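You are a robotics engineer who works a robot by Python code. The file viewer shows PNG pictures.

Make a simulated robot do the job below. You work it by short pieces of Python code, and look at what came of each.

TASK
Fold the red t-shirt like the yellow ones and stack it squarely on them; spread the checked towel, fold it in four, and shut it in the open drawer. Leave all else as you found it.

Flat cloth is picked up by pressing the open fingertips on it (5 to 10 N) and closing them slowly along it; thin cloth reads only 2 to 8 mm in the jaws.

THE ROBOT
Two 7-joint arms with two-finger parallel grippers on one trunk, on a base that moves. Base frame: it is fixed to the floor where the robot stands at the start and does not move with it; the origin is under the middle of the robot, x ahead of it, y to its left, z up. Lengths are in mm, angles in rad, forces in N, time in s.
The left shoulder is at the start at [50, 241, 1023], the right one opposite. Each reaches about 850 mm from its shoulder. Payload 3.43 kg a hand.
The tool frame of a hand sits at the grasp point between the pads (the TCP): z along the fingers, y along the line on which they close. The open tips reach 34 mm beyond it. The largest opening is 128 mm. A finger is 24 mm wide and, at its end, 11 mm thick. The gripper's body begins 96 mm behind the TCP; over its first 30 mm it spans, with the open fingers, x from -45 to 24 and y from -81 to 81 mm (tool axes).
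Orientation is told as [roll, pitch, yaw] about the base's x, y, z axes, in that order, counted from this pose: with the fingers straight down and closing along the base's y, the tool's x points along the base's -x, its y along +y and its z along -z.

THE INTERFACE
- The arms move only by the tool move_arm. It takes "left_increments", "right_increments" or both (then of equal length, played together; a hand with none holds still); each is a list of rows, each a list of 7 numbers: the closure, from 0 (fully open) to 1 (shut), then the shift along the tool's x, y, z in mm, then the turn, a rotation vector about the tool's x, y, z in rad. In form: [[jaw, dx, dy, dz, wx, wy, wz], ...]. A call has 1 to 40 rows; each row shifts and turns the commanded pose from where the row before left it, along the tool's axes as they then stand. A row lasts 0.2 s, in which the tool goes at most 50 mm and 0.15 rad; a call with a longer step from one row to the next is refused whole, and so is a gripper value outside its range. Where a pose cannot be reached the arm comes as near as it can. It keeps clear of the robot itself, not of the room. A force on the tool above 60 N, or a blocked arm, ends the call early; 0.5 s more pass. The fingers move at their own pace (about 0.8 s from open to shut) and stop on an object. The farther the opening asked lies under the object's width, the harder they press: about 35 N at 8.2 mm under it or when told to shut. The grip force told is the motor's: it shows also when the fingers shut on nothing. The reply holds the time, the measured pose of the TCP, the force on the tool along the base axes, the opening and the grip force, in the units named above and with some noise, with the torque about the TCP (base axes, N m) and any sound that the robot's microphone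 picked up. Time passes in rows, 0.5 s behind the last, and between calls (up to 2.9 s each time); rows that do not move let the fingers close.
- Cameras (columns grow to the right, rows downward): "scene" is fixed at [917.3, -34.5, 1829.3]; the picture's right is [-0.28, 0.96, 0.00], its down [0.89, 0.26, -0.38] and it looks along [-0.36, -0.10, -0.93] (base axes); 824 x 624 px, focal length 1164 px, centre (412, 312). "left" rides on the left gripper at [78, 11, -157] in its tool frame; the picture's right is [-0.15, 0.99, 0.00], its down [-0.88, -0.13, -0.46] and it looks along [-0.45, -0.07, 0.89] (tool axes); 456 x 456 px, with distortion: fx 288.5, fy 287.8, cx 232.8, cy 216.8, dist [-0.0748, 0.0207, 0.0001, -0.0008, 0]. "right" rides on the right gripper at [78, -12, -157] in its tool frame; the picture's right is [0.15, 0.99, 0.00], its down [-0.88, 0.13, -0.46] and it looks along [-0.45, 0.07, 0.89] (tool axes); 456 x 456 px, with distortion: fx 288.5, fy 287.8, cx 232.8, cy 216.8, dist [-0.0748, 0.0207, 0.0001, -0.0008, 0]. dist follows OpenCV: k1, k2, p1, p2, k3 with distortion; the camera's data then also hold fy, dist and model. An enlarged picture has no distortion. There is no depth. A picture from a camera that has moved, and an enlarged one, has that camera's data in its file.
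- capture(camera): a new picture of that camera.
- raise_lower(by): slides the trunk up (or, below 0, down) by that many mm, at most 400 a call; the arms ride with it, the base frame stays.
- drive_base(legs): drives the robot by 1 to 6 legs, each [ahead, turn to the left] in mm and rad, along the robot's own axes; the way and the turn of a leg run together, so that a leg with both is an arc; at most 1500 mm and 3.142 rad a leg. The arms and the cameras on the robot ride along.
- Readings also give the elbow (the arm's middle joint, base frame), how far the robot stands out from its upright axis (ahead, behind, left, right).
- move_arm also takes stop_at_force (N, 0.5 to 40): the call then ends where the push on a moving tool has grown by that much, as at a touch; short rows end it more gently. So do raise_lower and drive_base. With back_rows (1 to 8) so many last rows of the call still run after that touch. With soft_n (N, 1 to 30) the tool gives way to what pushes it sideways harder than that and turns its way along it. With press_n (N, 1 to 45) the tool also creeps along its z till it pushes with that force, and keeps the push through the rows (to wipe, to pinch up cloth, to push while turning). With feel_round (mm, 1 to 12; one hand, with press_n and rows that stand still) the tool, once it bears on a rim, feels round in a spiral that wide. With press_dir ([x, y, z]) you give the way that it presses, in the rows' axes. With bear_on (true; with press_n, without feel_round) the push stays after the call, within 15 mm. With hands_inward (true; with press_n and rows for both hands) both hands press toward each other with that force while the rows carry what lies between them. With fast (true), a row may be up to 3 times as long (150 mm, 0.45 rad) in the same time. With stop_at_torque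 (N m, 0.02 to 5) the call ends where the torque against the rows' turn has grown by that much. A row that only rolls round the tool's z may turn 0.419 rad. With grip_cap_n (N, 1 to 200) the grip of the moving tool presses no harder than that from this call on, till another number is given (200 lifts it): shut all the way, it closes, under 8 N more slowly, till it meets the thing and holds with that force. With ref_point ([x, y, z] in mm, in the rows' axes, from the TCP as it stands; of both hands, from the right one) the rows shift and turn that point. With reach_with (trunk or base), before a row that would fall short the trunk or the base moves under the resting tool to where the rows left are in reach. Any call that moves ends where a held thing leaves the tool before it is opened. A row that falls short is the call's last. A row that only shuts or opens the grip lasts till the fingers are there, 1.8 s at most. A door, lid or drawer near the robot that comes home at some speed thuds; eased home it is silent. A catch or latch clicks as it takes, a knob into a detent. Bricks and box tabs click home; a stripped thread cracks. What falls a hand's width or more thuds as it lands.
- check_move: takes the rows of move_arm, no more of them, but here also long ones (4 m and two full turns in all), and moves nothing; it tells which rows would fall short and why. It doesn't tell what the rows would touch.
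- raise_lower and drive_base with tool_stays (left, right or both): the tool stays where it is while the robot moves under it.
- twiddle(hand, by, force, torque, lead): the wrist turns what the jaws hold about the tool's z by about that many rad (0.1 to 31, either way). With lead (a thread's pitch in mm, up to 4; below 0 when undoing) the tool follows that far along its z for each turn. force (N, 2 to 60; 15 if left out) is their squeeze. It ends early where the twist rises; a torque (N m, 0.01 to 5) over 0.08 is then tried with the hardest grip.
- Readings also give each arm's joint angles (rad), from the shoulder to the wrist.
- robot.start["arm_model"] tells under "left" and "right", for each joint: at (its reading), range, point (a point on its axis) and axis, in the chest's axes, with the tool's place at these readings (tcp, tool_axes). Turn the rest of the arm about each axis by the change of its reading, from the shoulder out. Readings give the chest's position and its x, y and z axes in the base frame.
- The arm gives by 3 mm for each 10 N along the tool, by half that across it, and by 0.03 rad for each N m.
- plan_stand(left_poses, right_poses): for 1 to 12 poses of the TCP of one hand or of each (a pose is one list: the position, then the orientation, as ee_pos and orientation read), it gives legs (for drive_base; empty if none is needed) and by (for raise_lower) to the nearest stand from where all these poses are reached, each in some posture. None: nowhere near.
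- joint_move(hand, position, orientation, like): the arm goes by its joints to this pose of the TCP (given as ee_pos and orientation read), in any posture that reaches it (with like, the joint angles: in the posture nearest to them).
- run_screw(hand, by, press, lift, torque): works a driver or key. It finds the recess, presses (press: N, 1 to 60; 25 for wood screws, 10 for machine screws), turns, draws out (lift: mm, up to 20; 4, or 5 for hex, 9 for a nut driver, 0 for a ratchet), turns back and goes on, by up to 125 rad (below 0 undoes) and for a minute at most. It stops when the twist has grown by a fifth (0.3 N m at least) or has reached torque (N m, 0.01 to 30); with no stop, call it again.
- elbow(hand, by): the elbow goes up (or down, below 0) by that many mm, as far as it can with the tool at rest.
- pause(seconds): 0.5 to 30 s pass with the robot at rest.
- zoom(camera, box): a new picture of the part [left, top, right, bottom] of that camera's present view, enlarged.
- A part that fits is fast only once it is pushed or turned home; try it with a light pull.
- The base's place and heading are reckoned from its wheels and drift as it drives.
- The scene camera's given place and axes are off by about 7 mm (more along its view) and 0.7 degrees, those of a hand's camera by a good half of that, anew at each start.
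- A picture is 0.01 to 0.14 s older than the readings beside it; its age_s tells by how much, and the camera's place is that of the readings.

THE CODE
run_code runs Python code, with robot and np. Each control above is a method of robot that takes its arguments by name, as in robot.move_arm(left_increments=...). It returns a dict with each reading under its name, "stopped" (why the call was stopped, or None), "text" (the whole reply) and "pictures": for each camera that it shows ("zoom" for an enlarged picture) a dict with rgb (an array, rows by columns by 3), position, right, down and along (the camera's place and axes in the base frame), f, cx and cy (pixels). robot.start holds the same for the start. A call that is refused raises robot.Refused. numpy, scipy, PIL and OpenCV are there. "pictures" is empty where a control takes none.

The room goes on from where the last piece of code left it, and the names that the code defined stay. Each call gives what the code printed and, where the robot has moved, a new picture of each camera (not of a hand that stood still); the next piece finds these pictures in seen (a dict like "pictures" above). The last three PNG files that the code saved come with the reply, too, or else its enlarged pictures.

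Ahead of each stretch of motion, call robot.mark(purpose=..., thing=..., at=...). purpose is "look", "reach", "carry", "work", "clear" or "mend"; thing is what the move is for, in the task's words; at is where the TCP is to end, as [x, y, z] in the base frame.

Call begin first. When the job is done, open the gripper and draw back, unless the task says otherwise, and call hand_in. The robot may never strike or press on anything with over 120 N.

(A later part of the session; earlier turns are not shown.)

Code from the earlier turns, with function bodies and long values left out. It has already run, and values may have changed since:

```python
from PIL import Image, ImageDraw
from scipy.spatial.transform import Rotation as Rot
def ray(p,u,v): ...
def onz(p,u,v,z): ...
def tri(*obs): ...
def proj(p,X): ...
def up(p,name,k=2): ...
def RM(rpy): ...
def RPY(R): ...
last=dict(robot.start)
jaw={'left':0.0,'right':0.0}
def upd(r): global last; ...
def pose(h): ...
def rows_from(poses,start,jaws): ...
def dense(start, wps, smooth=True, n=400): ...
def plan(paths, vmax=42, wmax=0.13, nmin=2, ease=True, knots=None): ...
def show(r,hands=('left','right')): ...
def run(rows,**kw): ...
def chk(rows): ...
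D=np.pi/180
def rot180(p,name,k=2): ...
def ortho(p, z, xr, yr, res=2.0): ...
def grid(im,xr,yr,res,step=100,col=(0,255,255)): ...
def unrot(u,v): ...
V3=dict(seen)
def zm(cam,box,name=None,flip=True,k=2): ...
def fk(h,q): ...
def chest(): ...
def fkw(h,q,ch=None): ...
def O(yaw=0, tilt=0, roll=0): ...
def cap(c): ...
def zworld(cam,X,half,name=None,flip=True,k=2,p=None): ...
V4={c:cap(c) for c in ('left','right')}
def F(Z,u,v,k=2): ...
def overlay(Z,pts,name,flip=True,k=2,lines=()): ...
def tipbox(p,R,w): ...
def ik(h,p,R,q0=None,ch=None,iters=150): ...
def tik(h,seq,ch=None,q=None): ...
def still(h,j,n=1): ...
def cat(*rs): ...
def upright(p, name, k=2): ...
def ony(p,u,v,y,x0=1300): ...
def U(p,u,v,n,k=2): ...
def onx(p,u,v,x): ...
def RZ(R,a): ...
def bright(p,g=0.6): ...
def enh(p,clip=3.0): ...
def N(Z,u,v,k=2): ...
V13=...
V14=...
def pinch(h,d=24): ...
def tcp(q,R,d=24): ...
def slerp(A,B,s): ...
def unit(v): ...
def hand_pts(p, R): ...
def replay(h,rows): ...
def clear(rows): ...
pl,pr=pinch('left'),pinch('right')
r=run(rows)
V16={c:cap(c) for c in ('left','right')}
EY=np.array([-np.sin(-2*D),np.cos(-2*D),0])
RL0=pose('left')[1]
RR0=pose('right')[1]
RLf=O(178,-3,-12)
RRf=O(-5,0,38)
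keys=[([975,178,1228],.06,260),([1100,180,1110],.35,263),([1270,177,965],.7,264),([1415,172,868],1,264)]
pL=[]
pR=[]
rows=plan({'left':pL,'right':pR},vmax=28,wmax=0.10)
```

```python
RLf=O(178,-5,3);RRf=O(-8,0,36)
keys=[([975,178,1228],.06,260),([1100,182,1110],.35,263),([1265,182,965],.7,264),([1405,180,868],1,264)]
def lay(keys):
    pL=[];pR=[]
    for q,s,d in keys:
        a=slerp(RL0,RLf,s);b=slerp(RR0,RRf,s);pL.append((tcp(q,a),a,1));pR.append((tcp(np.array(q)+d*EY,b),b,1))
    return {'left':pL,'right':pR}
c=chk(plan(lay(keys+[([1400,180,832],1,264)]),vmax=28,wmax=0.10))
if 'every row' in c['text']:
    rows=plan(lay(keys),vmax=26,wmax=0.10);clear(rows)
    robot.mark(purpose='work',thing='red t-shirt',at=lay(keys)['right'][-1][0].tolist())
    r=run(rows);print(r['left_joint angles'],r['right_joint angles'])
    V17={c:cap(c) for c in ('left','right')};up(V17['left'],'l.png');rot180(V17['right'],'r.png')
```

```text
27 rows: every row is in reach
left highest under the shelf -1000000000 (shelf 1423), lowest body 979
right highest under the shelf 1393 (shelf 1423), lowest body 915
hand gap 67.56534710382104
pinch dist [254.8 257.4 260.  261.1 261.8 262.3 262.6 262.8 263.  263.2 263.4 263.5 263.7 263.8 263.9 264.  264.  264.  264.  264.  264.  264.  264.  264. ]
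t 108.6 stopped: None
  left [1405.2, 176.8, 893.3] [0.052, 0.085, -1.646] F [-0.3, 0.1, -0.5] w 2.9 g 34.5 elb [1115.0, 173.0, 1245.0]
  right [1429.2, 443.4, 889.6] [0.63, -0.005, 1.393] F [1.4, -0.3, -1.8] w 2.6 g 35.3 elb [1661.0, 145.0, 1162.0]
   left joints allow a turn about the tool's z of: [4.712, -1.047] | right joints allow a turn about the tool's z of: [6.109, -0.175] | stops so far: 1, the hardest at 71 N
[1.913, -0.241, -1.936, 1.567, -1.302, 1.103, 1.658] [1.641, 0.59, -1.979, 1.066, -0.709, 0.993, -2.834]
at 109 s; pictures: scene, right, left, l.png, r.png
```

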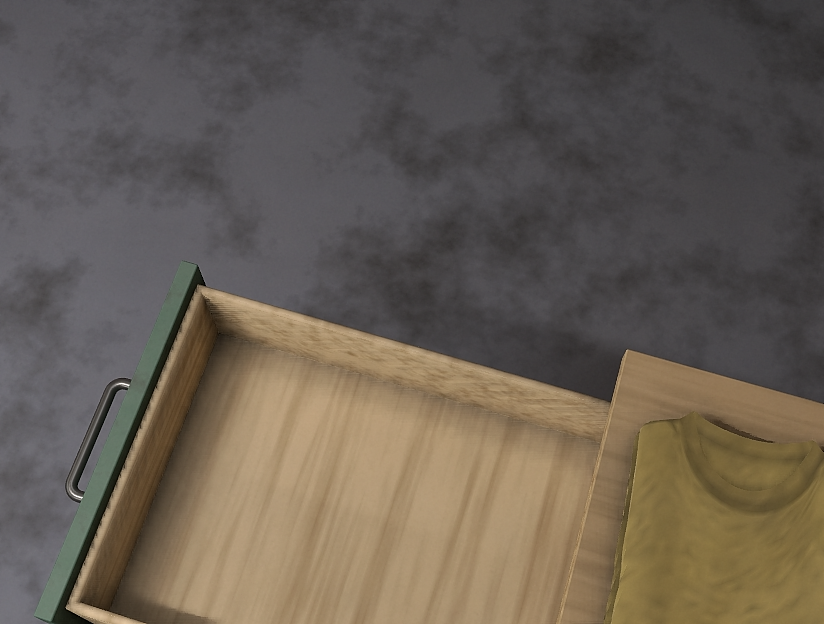

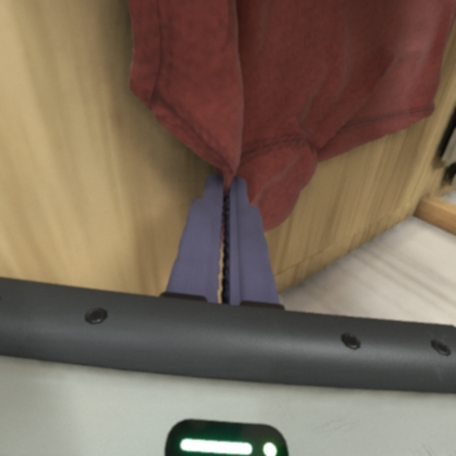

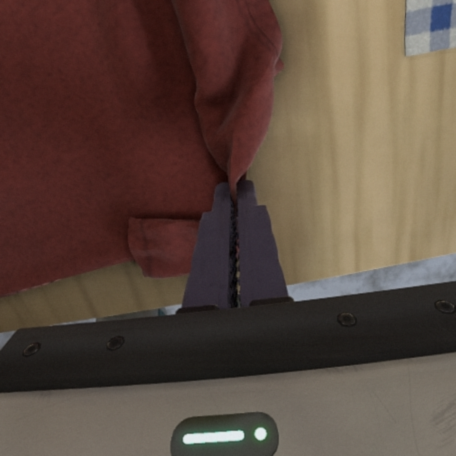

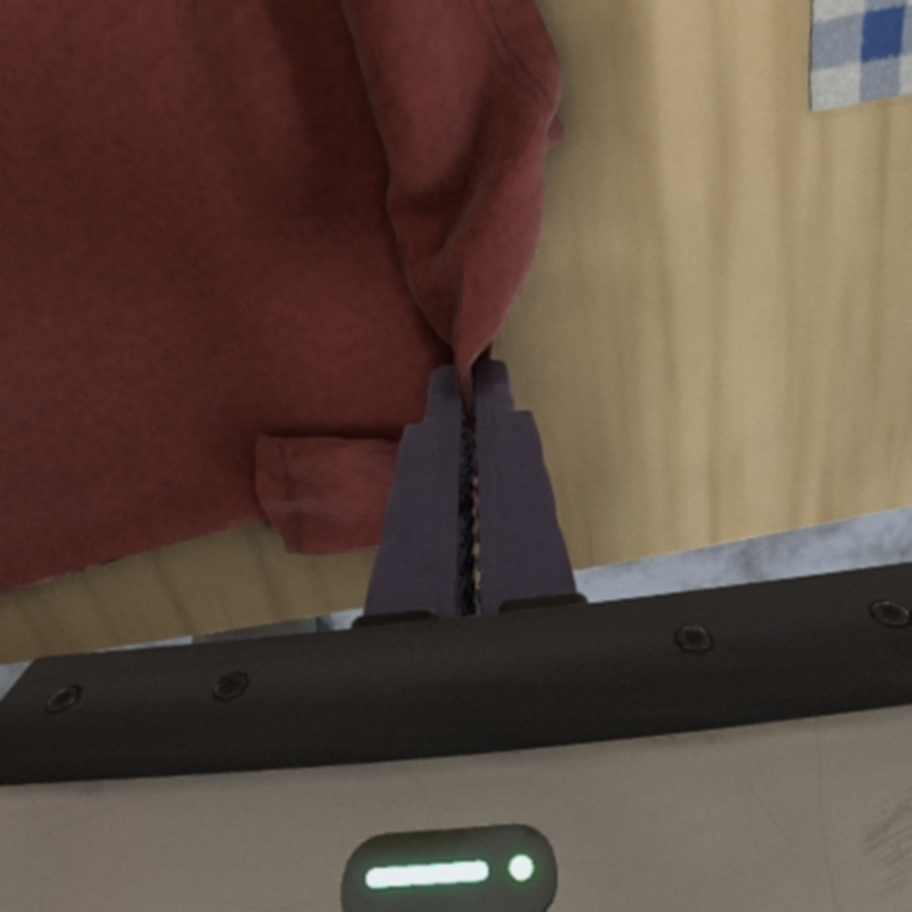

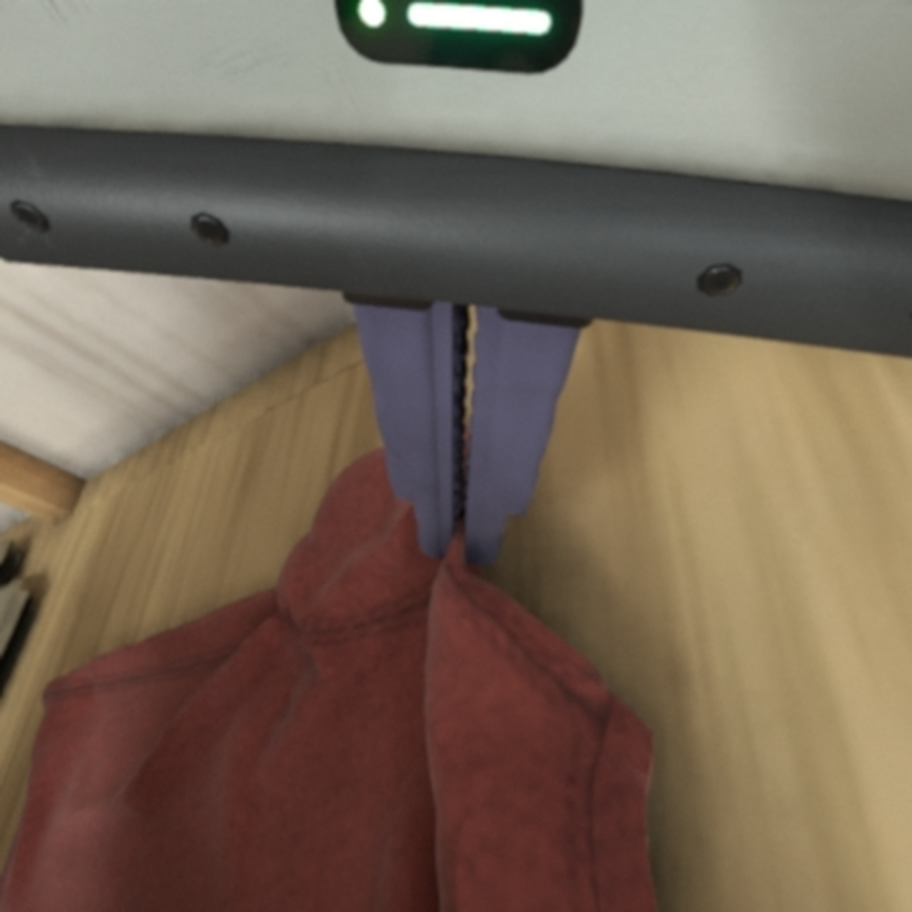

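```python
rows=plan(lay([([1398,180,848],1,264),([1398,180,838],1,264),([1422,179,836],1,264)]),vmax=10,wmax=0.10)
c=chk(rows)
if 'every row' in c['text']:
    r=run(rows)
    V18={c:cap(c) for c in ('left','right')};up(enh(V18['left'],2),'l.png');rot180(enh(V18['right'],2),'r.png')
```

```text
7 rows: every row is in reach
t 110.6 stopped: None
  left [1419.5, 177.1, 860.7] [0.056, 0.089, -1.639] F [-2.1, -0.8, 1.4] w 2.9 g 35.4 elb [1131.0, 174.0, 1218.0]
  right [1444.3, 440.1, 856.1] [0.623, 0.0, 1.401] F [0.8, 0.5, 0.7] w 2.6 g 34.8 elb [1663.0, 144.0, 1142.0]
   left joints allow a turn about the tool's z of: [4.712, 0.0] | right joints allow a turn about the tool's z of: [6.109, -0.175] | stops so far: 1, the hardest at 71 N
at 111 s; pictures: scene, right, left, l.png, r.png
```

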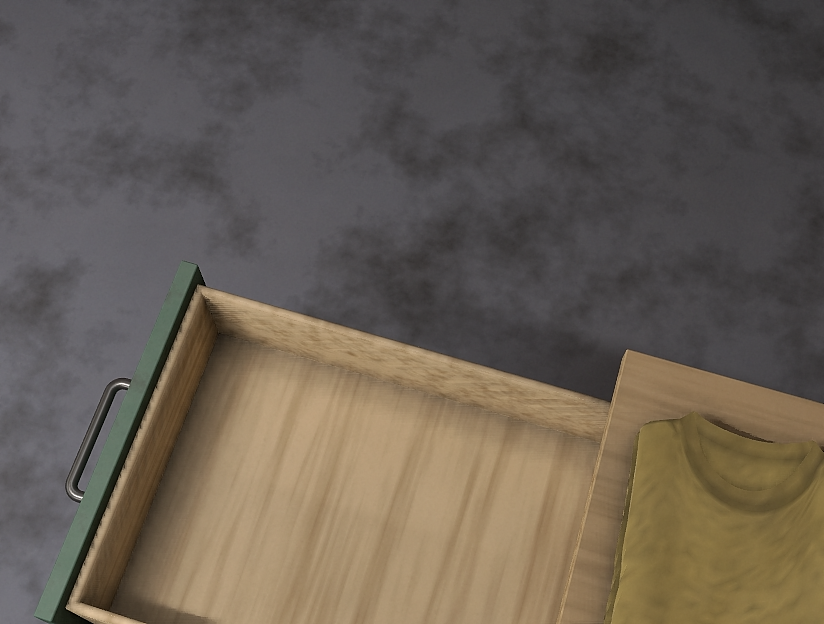

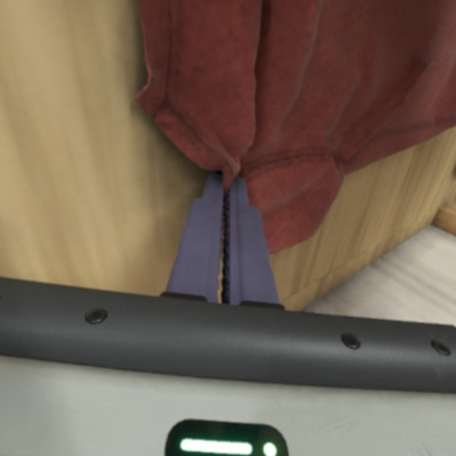

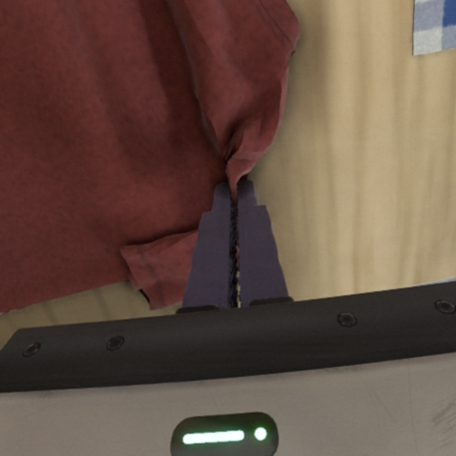

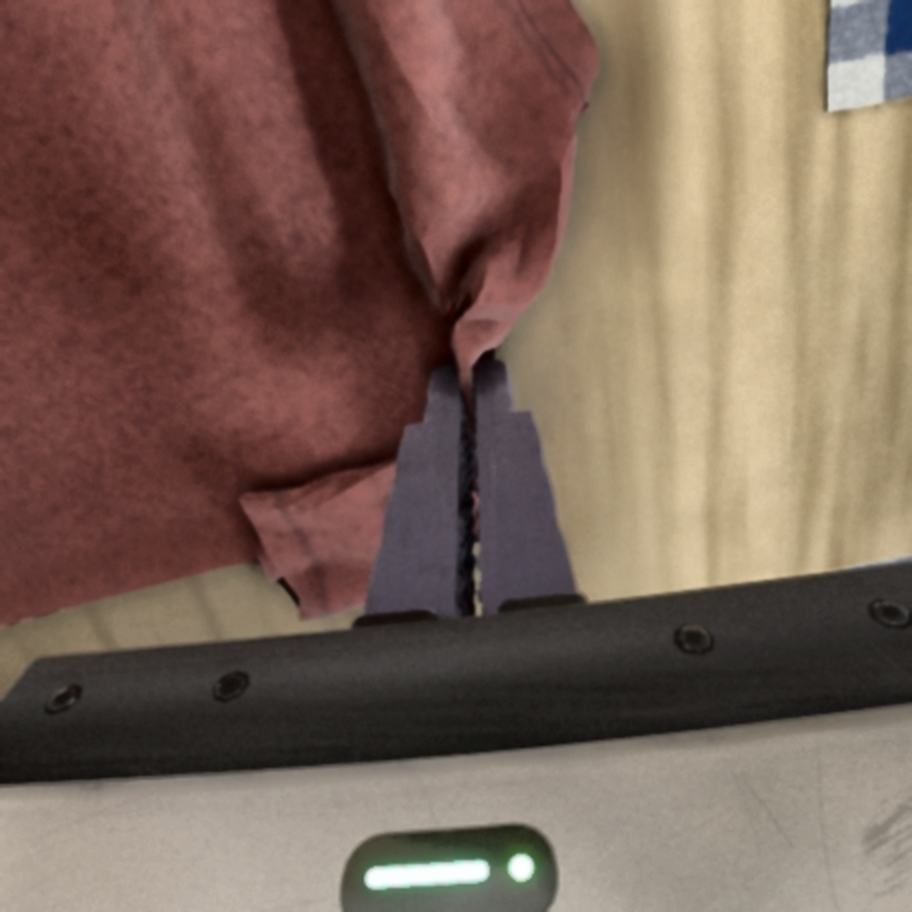

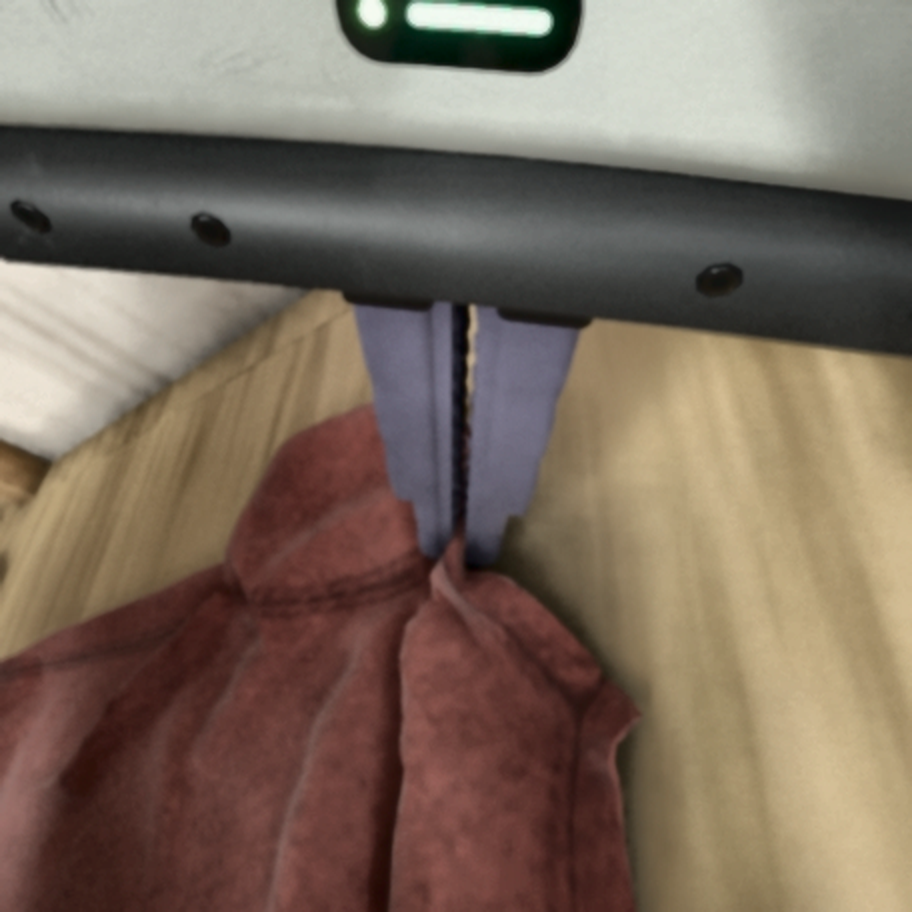

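```python
def opn(hs,j,n=1): return {h:[[j,0,0,0,0,0,0]]*n for h in hs}
pl,Rl_=pose('left');pr,Rr_=pose('right')
pathL=[(pl+[0,0,6],Rl_,0.78),(pl+[-10,0,70],Rl_,0.75),([1080,260,1170],O(80,-8),0.0)]
pathR=[(pr+[3,0,9],Rr_,0.78),(pr+[15,0,70],Rr_,0.75),([1370,290,1170],O(0,-8),0.0)]
jaw['left']=jaw['right']=0.8
rows=cat(opn(('left','right'),0.85),plan({'left':pathL,'right':pathR},vmax=36,wmax=0.125));clear(rows)
c=chk(rows)
def topview(ps,name,xr=(850,1600),yr=(0,680),res=0.8,z=826,e=True):
    ims=[grid(ortho(enh(p,2) if e else p,z,xr,yr,res),xr,yr,res,50) for p in ps]
    Image.fromarray(np.vstack(ims)).save(name)
if 'every row' in c['text']:
    robot.mark(purpose='clear',thing='red t-shirt',at=[1370,290,1170])
    r=run(rows)
    V19={c:cap(c) for c in ('left','right')};topview([V19['left']],'l.png');topview([V19['right']],'r.png')
```

```text
left highest under the shelf 1337 (shelf 1423), lowest body 947
right highest under the shelf 1457 (shelf 1423), lowest body 884
hand gap 67.92309782844325
pinch dist [263.5 263.7 264.3 265.6 265.1 262.6 258.5 253.4 248.  242.9 239.1 237.5 239.  244.5 254.3 268.8 281.7 287.9]
18 rows: every row is in reach
t 116.3 stopped: stopped in row 18 (right hand): the arm was blocked (hand on something outside); the commanded pose is now the measured one
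  left [1102.2, 254.1, 1167.7] [0.009, 0.147, 3.002] F [-0.2, -1.7, 0.3] w 125.8 g 0.0 elb [837.0, 114.0, 1277.0]
  right [1384.6, 293.6, 1144.2] [0.017, 0.155, 1.525] F [-0.5, 0.4, 0.2] w 125.6 g 0.1 elb [1588.0, 105.0, 1347.0]
   left joints allow a turn about the tool's z of: [2.443, -4.014] | right joints allow a turn about the tool's z of: [5.585, -0.873] | the right wrist leant on something, up to 68 N | hardest press of base, trunk or arm so far: 59 N | stops so far: 2, the hardest at 71 N | stopped in row 18 (right hand): the arm was blocked (hand on something outside); the commanded pose is now the measured one
at 116 s; hardest press of base, trunk or arm so far: 59 N; pictures: scene, right, left, l.png, r.png
```

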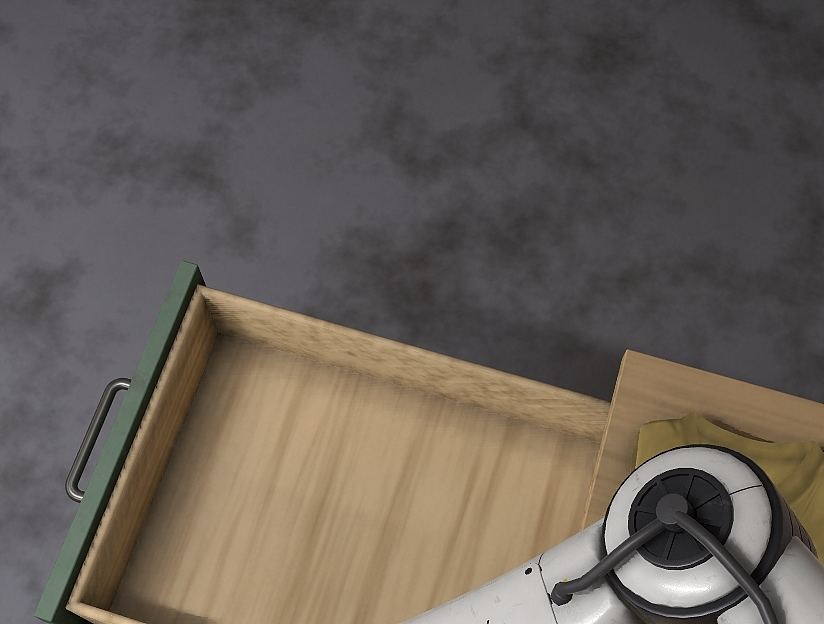

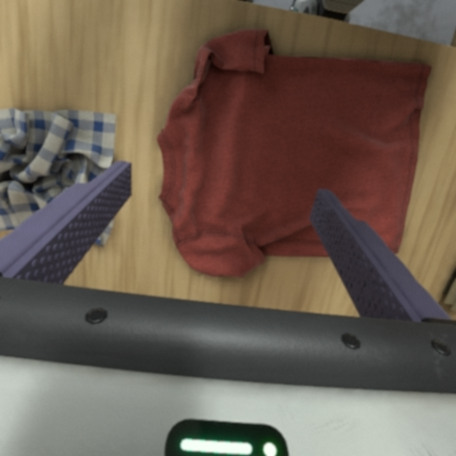

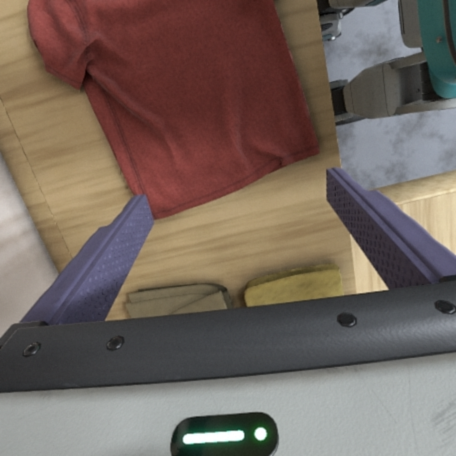

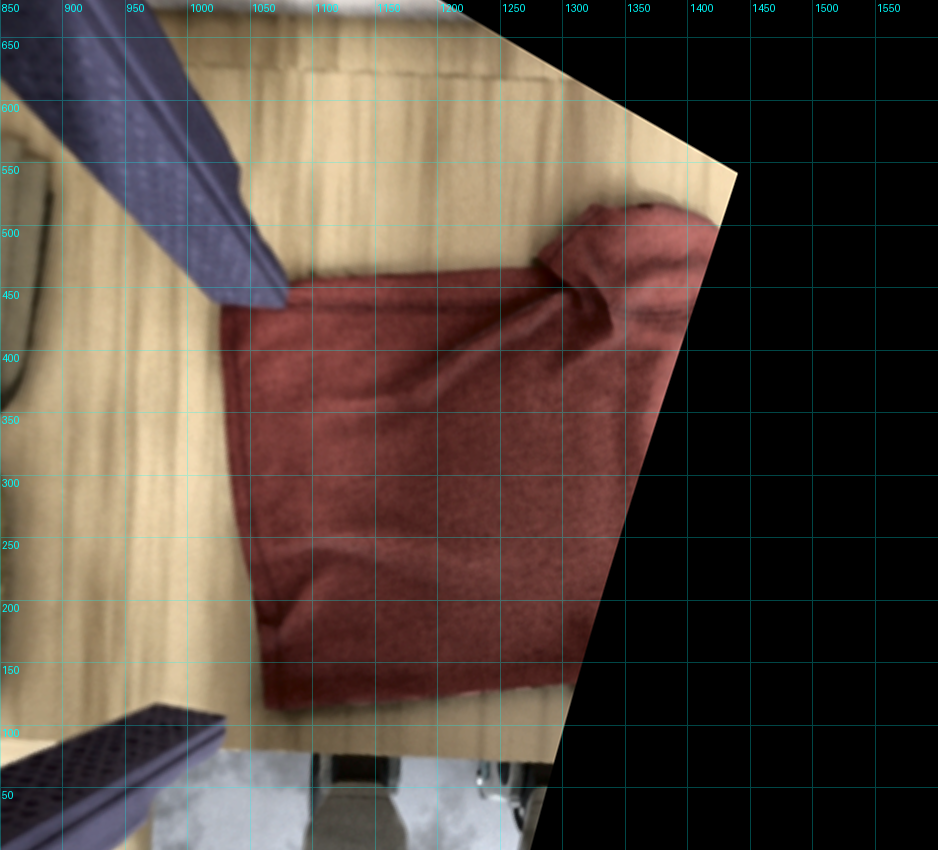

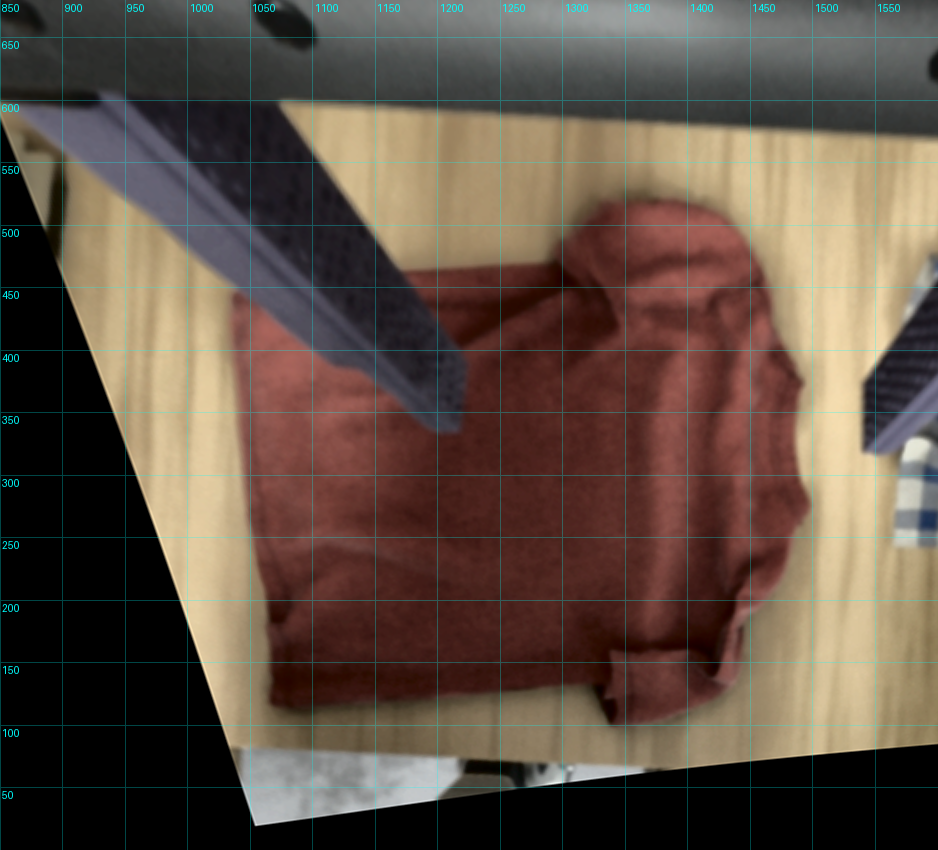

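```python
def clear(rows,strict=True):
    ok=True
    for h,v in rows.items():
        top=-1e9;low=1e9;q=None;back=-1e9
        for i,(p,R) in enumerate(replay(h,v)):
            Q=hand_pts(p,R)
            q,ep,er=ik(h,p,R,q,iters=25);J=fkw(h,q)[2]
            arm=np.array([J[3]+(J[5]-J[3])*s+d for s in (0,.33,.66,1) for d in ([0,0,65],[0,65,0],[0,46,46])])
            Q=np.vstack([Q,arm]);yy=Q[:,1]+(Q[:,0]-1300)*0.035
            m=(yy>SHELF_Y)&(Q[:,0]>600)&(Q[:,0]<1950)
            if m.any() and i>=skip.get(h,0): top=max(top,Q[m,2].max())
            low=min(low,hand_pts(p,R)[:,2].min());back=max(back,yy.max())
        print(h,'top under shelf %.0f, lowest body %.0f, farthest %.0f'%(max(top,0),low,back))
        if top>1400 or low<835 or back>640: ok=False
    if len(rows)==2:
        A=replay('left',rows['left']);B=replay('right',rows['right'])
        g=min(np.linalg.norm(hand_pts(*a)[:,None]-hand_pts(*b)[None],axis=2).min() for a,b in zip(A,B));print('hand gap %.0f'%g)
        if g<25: ok=False
    skip.clear()
    return ok
SHELF_Y=325;skip={}
def go(rows,purpose,thing,at=None,**kw):
    ok=clear(rows);c=chk(rows)
    if not ok or 'every row' not in c['text']: raise RuntimeError('not run')
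    h=list(rows)[-1]
    robot.mark(purpose=purpose,thing=thing,at=[float(x) for x in (at if at is not None else replay(h,rows[h])[-1][0])])
    return run(rows,**kw)
Za=zworld('right',[1380,460,830],100,p=V19['right']);overlay(enh(Za),[],'a.png')
Zb=zworld('right',[1390,170,830],100,p=V19['right']);overlay(enh(Zb),[],'b.png')
Zc=zworld('left',[1330,470,830],100,p=V19['left']);overlay(enh(Zc),[],'c.png')
Z19=(Za,Zb,Zc)
```

```text
at 116 s; hardest press of base, trunk or arm so far: 59 N; pictures: a.png, b.png, c.png
```

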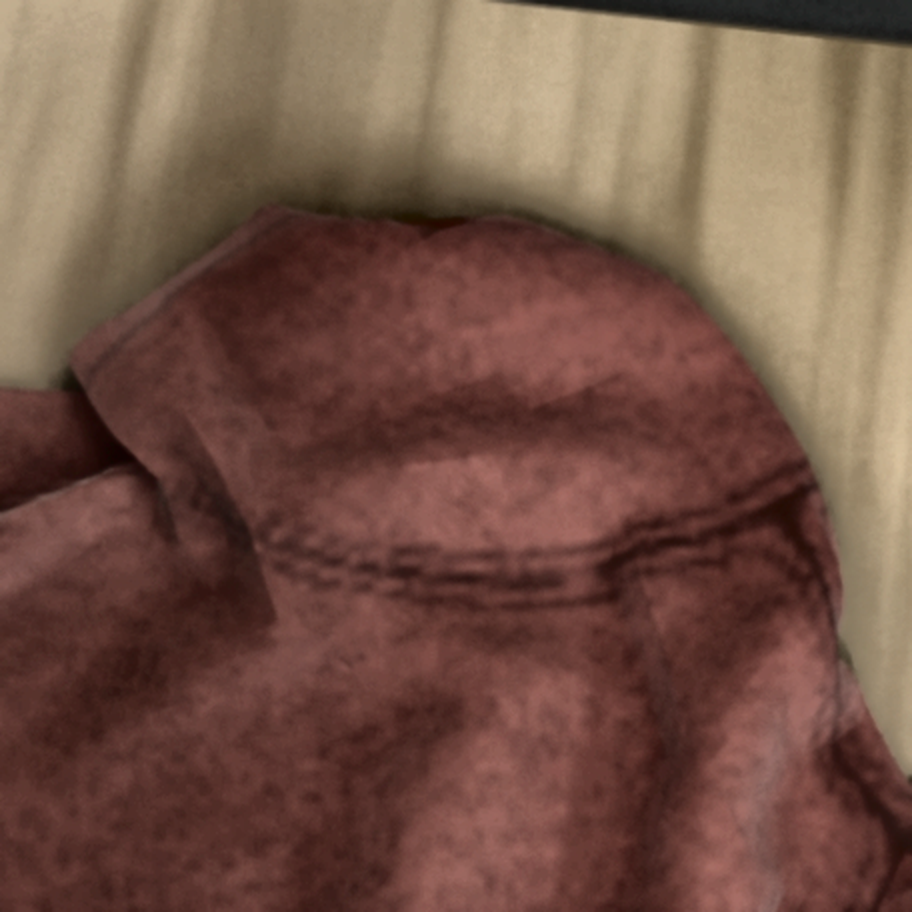

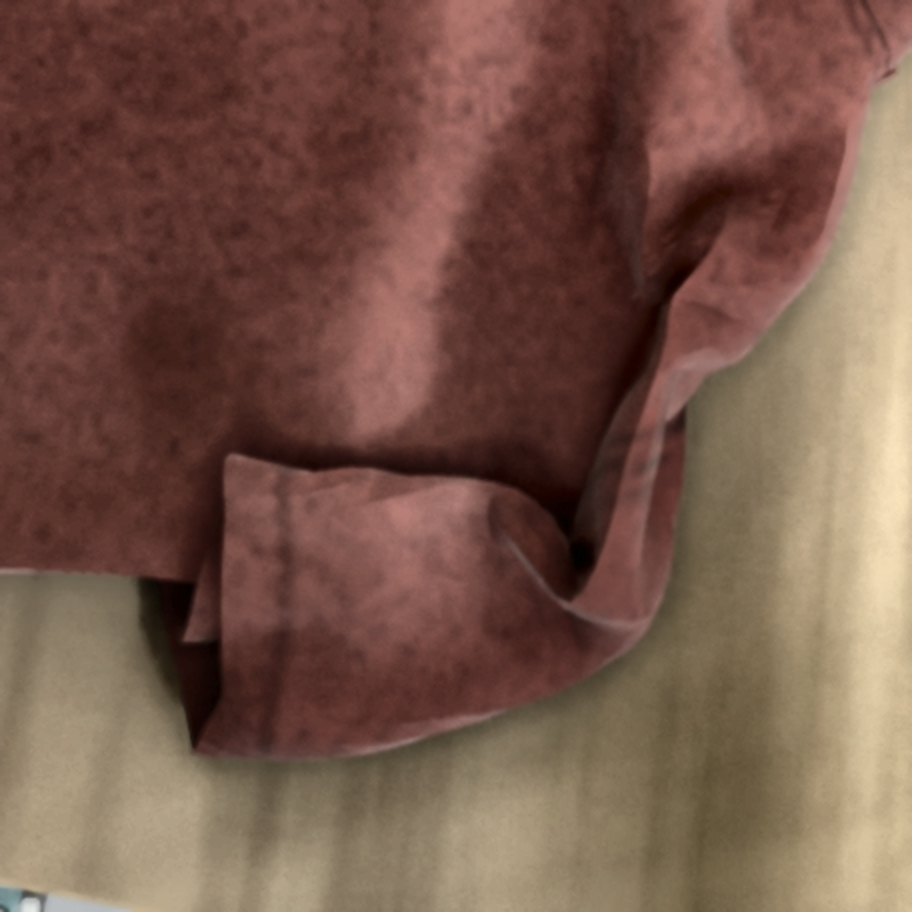

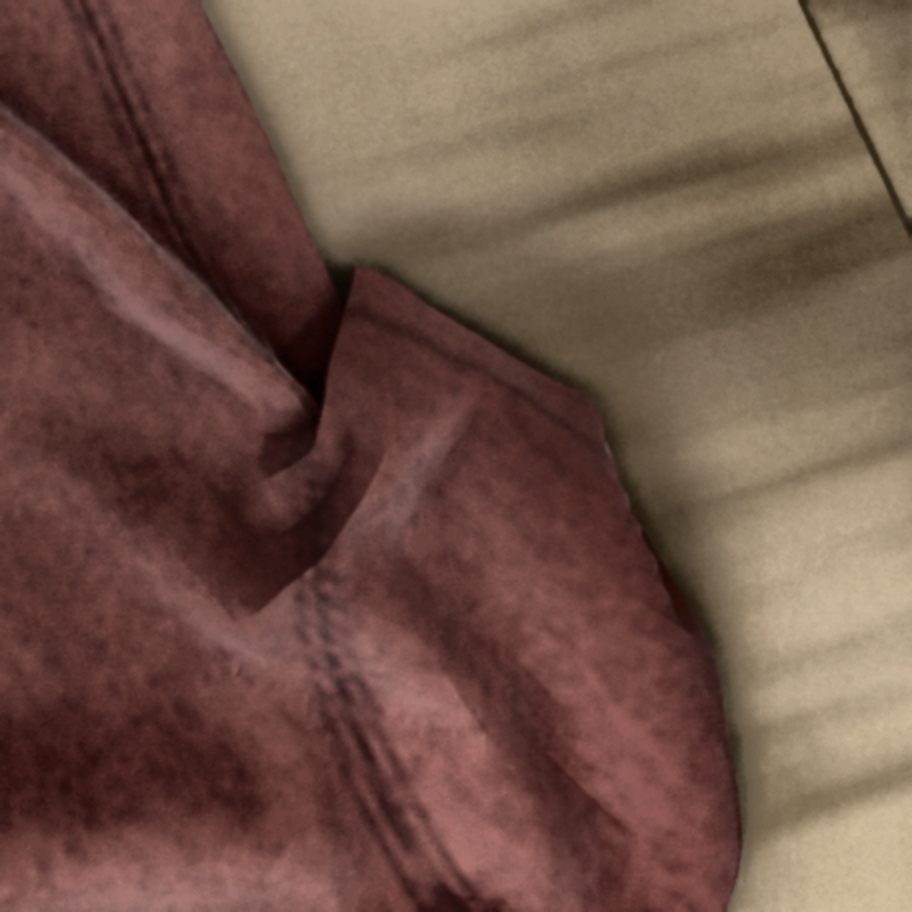

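```python
CZ={}
ims=[]
for h in ('left','right'):
    p,R=pose(h);w=last[h+'_gripper_width'];row=[]
    for s in (-1,1):
        X=p+R@np.array([0,s*w/2,34]);Z=zworld(h,X,24,p=V19[h]);CZ[h,s]=(Z,p,R,w)
        overlay(Z,[],'t.png',flip=False,k=1,lines=tipbox(p,R,w));row.append(np.array(Image.open('t.png')))
    ims.append(np.hstack(row))
Image.fromarray(np.vstack(ims)).save('a.png')
xr=(500,950);yr=(40,420)
ims=[grid(ortho(V16['left'],z,xr,yr,0.9),xr,yr,0.9,50) for z in (850,)]+[grid(ortho(V13['left'],z,xr,yr,0.9),xr,yr,0.9,50) for z in (850,)]
Image.fromarray(np.hstack(ims)).save('b.png')
```

```text
at 116 s; hardest press of base, trunk or arm so far: 59 N; pictures: t.png, a.png, b.png
```

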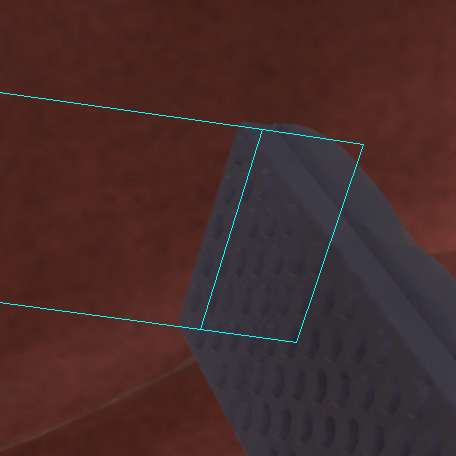

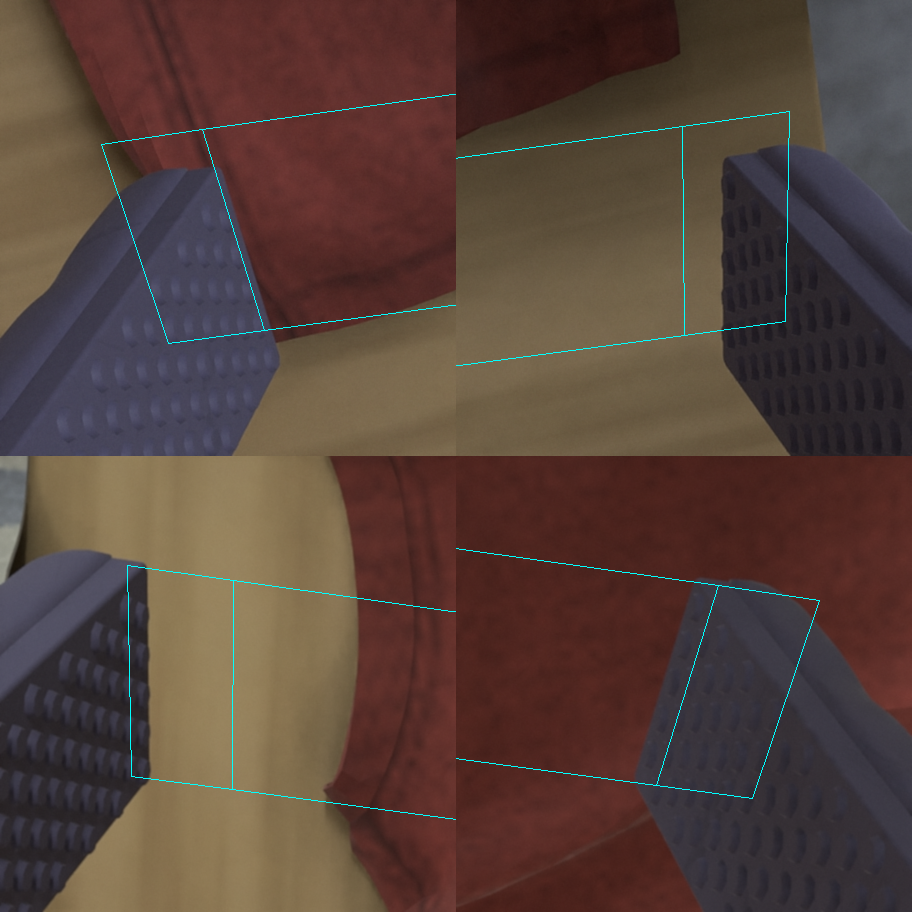

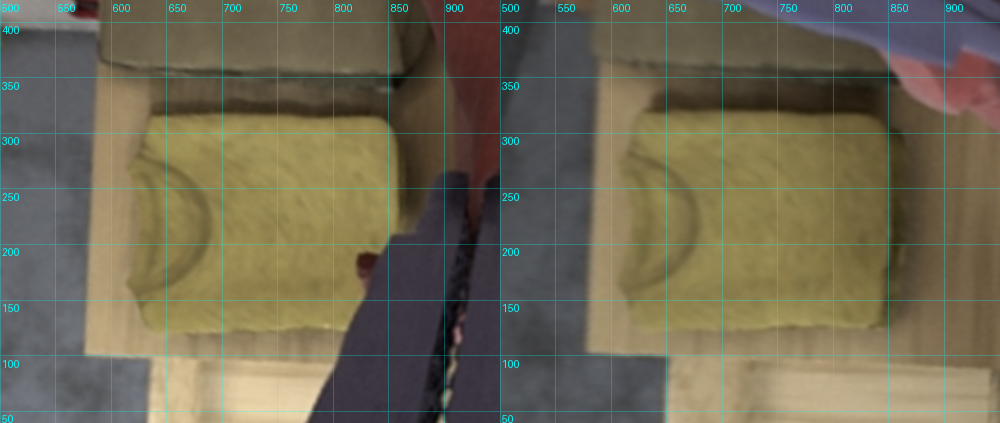

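```python
from scipy.optimize import least_squares
obs={('left',-1):[(216,168),(280,360)],('left',1):[(267,157),(267,363)],('right',-1):[(147,107),(150,326)],('right',1):[(239,123),(181,327)]}
def corr(p,c):
    q=dict(p);C=np.c_[p['right'],p['down'],p['along']];C2=C@Rot.from_rotvec(c[3:]).as_matrix()
    q['position']=np.array(p['position'])+C@c[:3];q['right'],q['down'],q['along']=C2.T;q['fixed']=True;return q
CAL={}
for h in ('left','right'):
    def res(c):
        out=[]
        for s in (-1,1):
            Z,p,R,w=CZ[h,s];X=[p+R@np.array([x,s*w/2,34]) for x in (11.7,-11.7)]
            out+=list(((proj(corr(Z,c),X)[0]-np.array(obs[h,s]))/5).ravel())
        return np.r_[out,c[:3]/3.5,c[3:]/0.005]
    f=least_squares(res,np.zeros(6));CAL[h]=f.x;print(h,f.x[:3],f.x[3:]/D*100,np.round(f.fun[:8],1))
def fix(p,h): return p if p.get('fixed') or h=='scene' else corr(p,CAL[h])
def cap(c): return fix(robot.capture(camera=c)['pictures'][c],c)
def zm(cam,box,name=None,flip=True,k=2):
    Z=fix(robot.zoom(camera=cam,box=[int(b) for b in box])['pictures']['zoom'],cam)
    if name:
        im=Z['rgb'][::-1,::-1] if flip else Z['rgb']
        Image.fromarray(im).resize((im.shape[1]*k,im.shape[0]*k),Image.LANCZOS).save(name)
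    return Z
for V in (V3,V4,V13,V14,V16,V17,V18,V19):
    for h in ('left','right'): V[h]=fix(V[h],h)
xr=(500,950);yr=(40,420)
ims=[np.hstack([grid(ortho(V['left'],z,xr,yr,0.9),xr,yr,0.9,50) for V in (V16,V13)]) for z in (820,860)]
Image.fromarray(np.vstack(ims)).save('b.png')
a=ortho(V19['left'],824,(850,1600),(0,680),0.8);b=ortho(V19['right'],824,(850,1600),(0,680),0.8)
grid(((a.astype(int)+b)//2).astype(np.uint8),(850,1600),(0,680),0.8,50).save('a.png')
```

```text
left [-2.5 -3.5  4. ] [ 5.6 -7.6  4.1] [ 0.4 -0.6 -0.1  0.4 -0.2 -0.  -0.2  0.1]
right [ 4.9  0.  10. ] [-1.  12.2  3.3] [ 0.4  0.4  0.3 -0.3  0.2 -0.1 -0.7 -0. ]
at 116 s; hardest press of base, trunk or arm so far: 59 N; pictures: b.png, a.png
```

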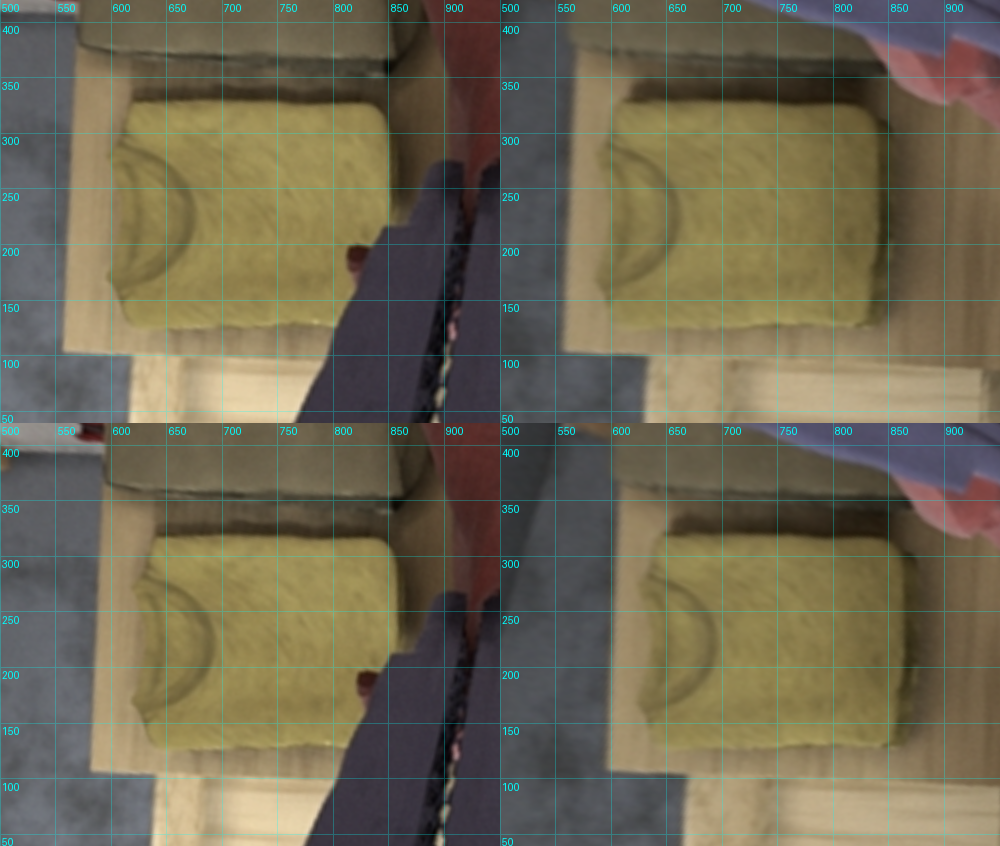

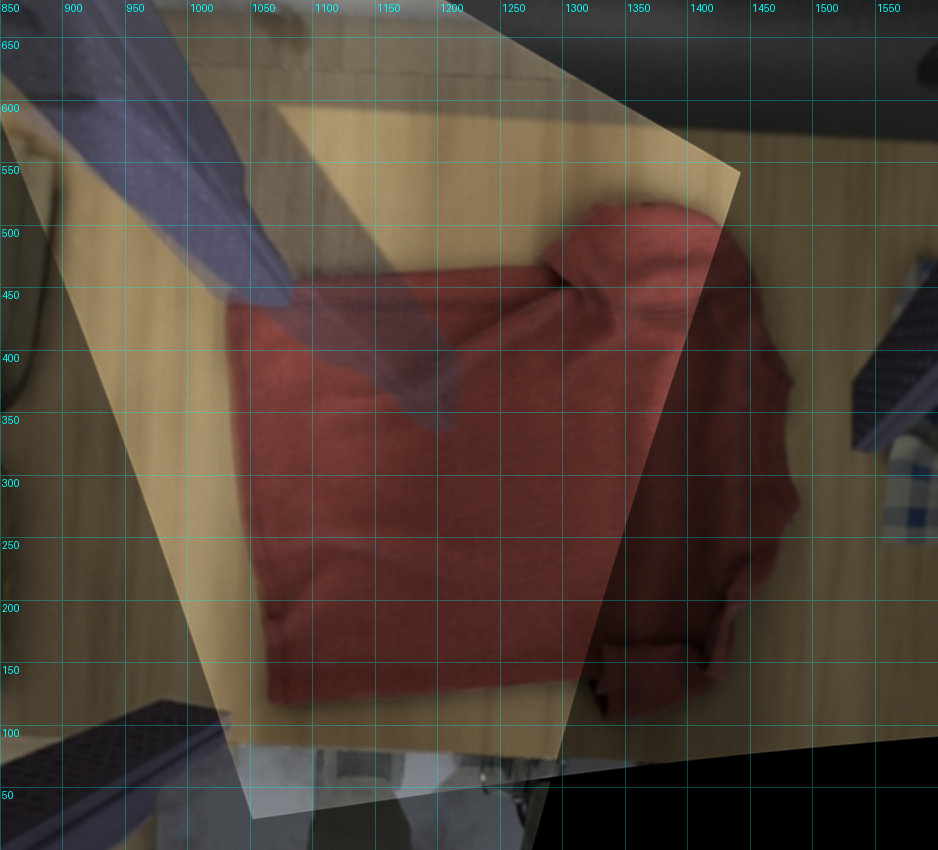

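```python
def J(w): return 1-w/128.
pathL=[([1095,200,1070],O(90,-4),J(80)),([1083,130,940],O(97,0),J(42))]
pathR=[([1375,215,1070],O(-35,-3),J(80)),([1352,158,950],O(-83,0),J(42))]
rows=plan({'left':pathL,'right':pathR},vmax=34,wmax=0.13)
print([ (p.round(),) for p,R in replay('right',rows['right'])[:5]])
skip['right']=4
r=go(rows,'reach','red t-shirt')
V20={c:cap(c) for c in ('left','right')}
Z20=zworld('right',[1370,160,830],75,p=V20['right']);overlay(enh(Z20),[],'a.png',flip=False)
Z20l=zworld('left',[1090,140,825],70,p=V20['left']);overlay(enh(Z20l),[],'b.png',flip=False)
```

```text
[(array([1384.,  287., 1139.]),), (array([1383.,  272., 1127.]),), (array([1381.,  251., 1110.]),), (array([1378.,  233., 1092.]),), (array([1376.,  218., 1074.]),)]
left top under shelf 1327, lowest body 1036, farthest 336
right top under shelf 0, lowest body 1046, farthest 390
hand gap 61
12 rows: every row is in reach
t 119.2 stopped: None
  left [1082.3, 129.8, 940.3] [0.0, 0.005, -3.054] F [0.0, 0.3, -0.4] w 41.9 g 0.1 elb [783.0, 95.0, 1197.0]
  right [1352.1, 157.1, 950.1] [0.002, 0.0, 0.086] F [0.2, 0.3, 0.4] w 41.6 g 0.1 elb [1566.0, 78.0, 1382.0]
   left joints allow a turn about the tool's z of: [2.967, -2.967] | right joints allow a turn about the tool's z of: [3.665, -2.793] | hardest press of base, trunk or arm so far: 59 N | stops so far: 2, the hardest at 71 N
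at 119 s; hardest press of base, trunk or arm so far: 59 N; pictures: scene, right, left, a.png, b.png
```

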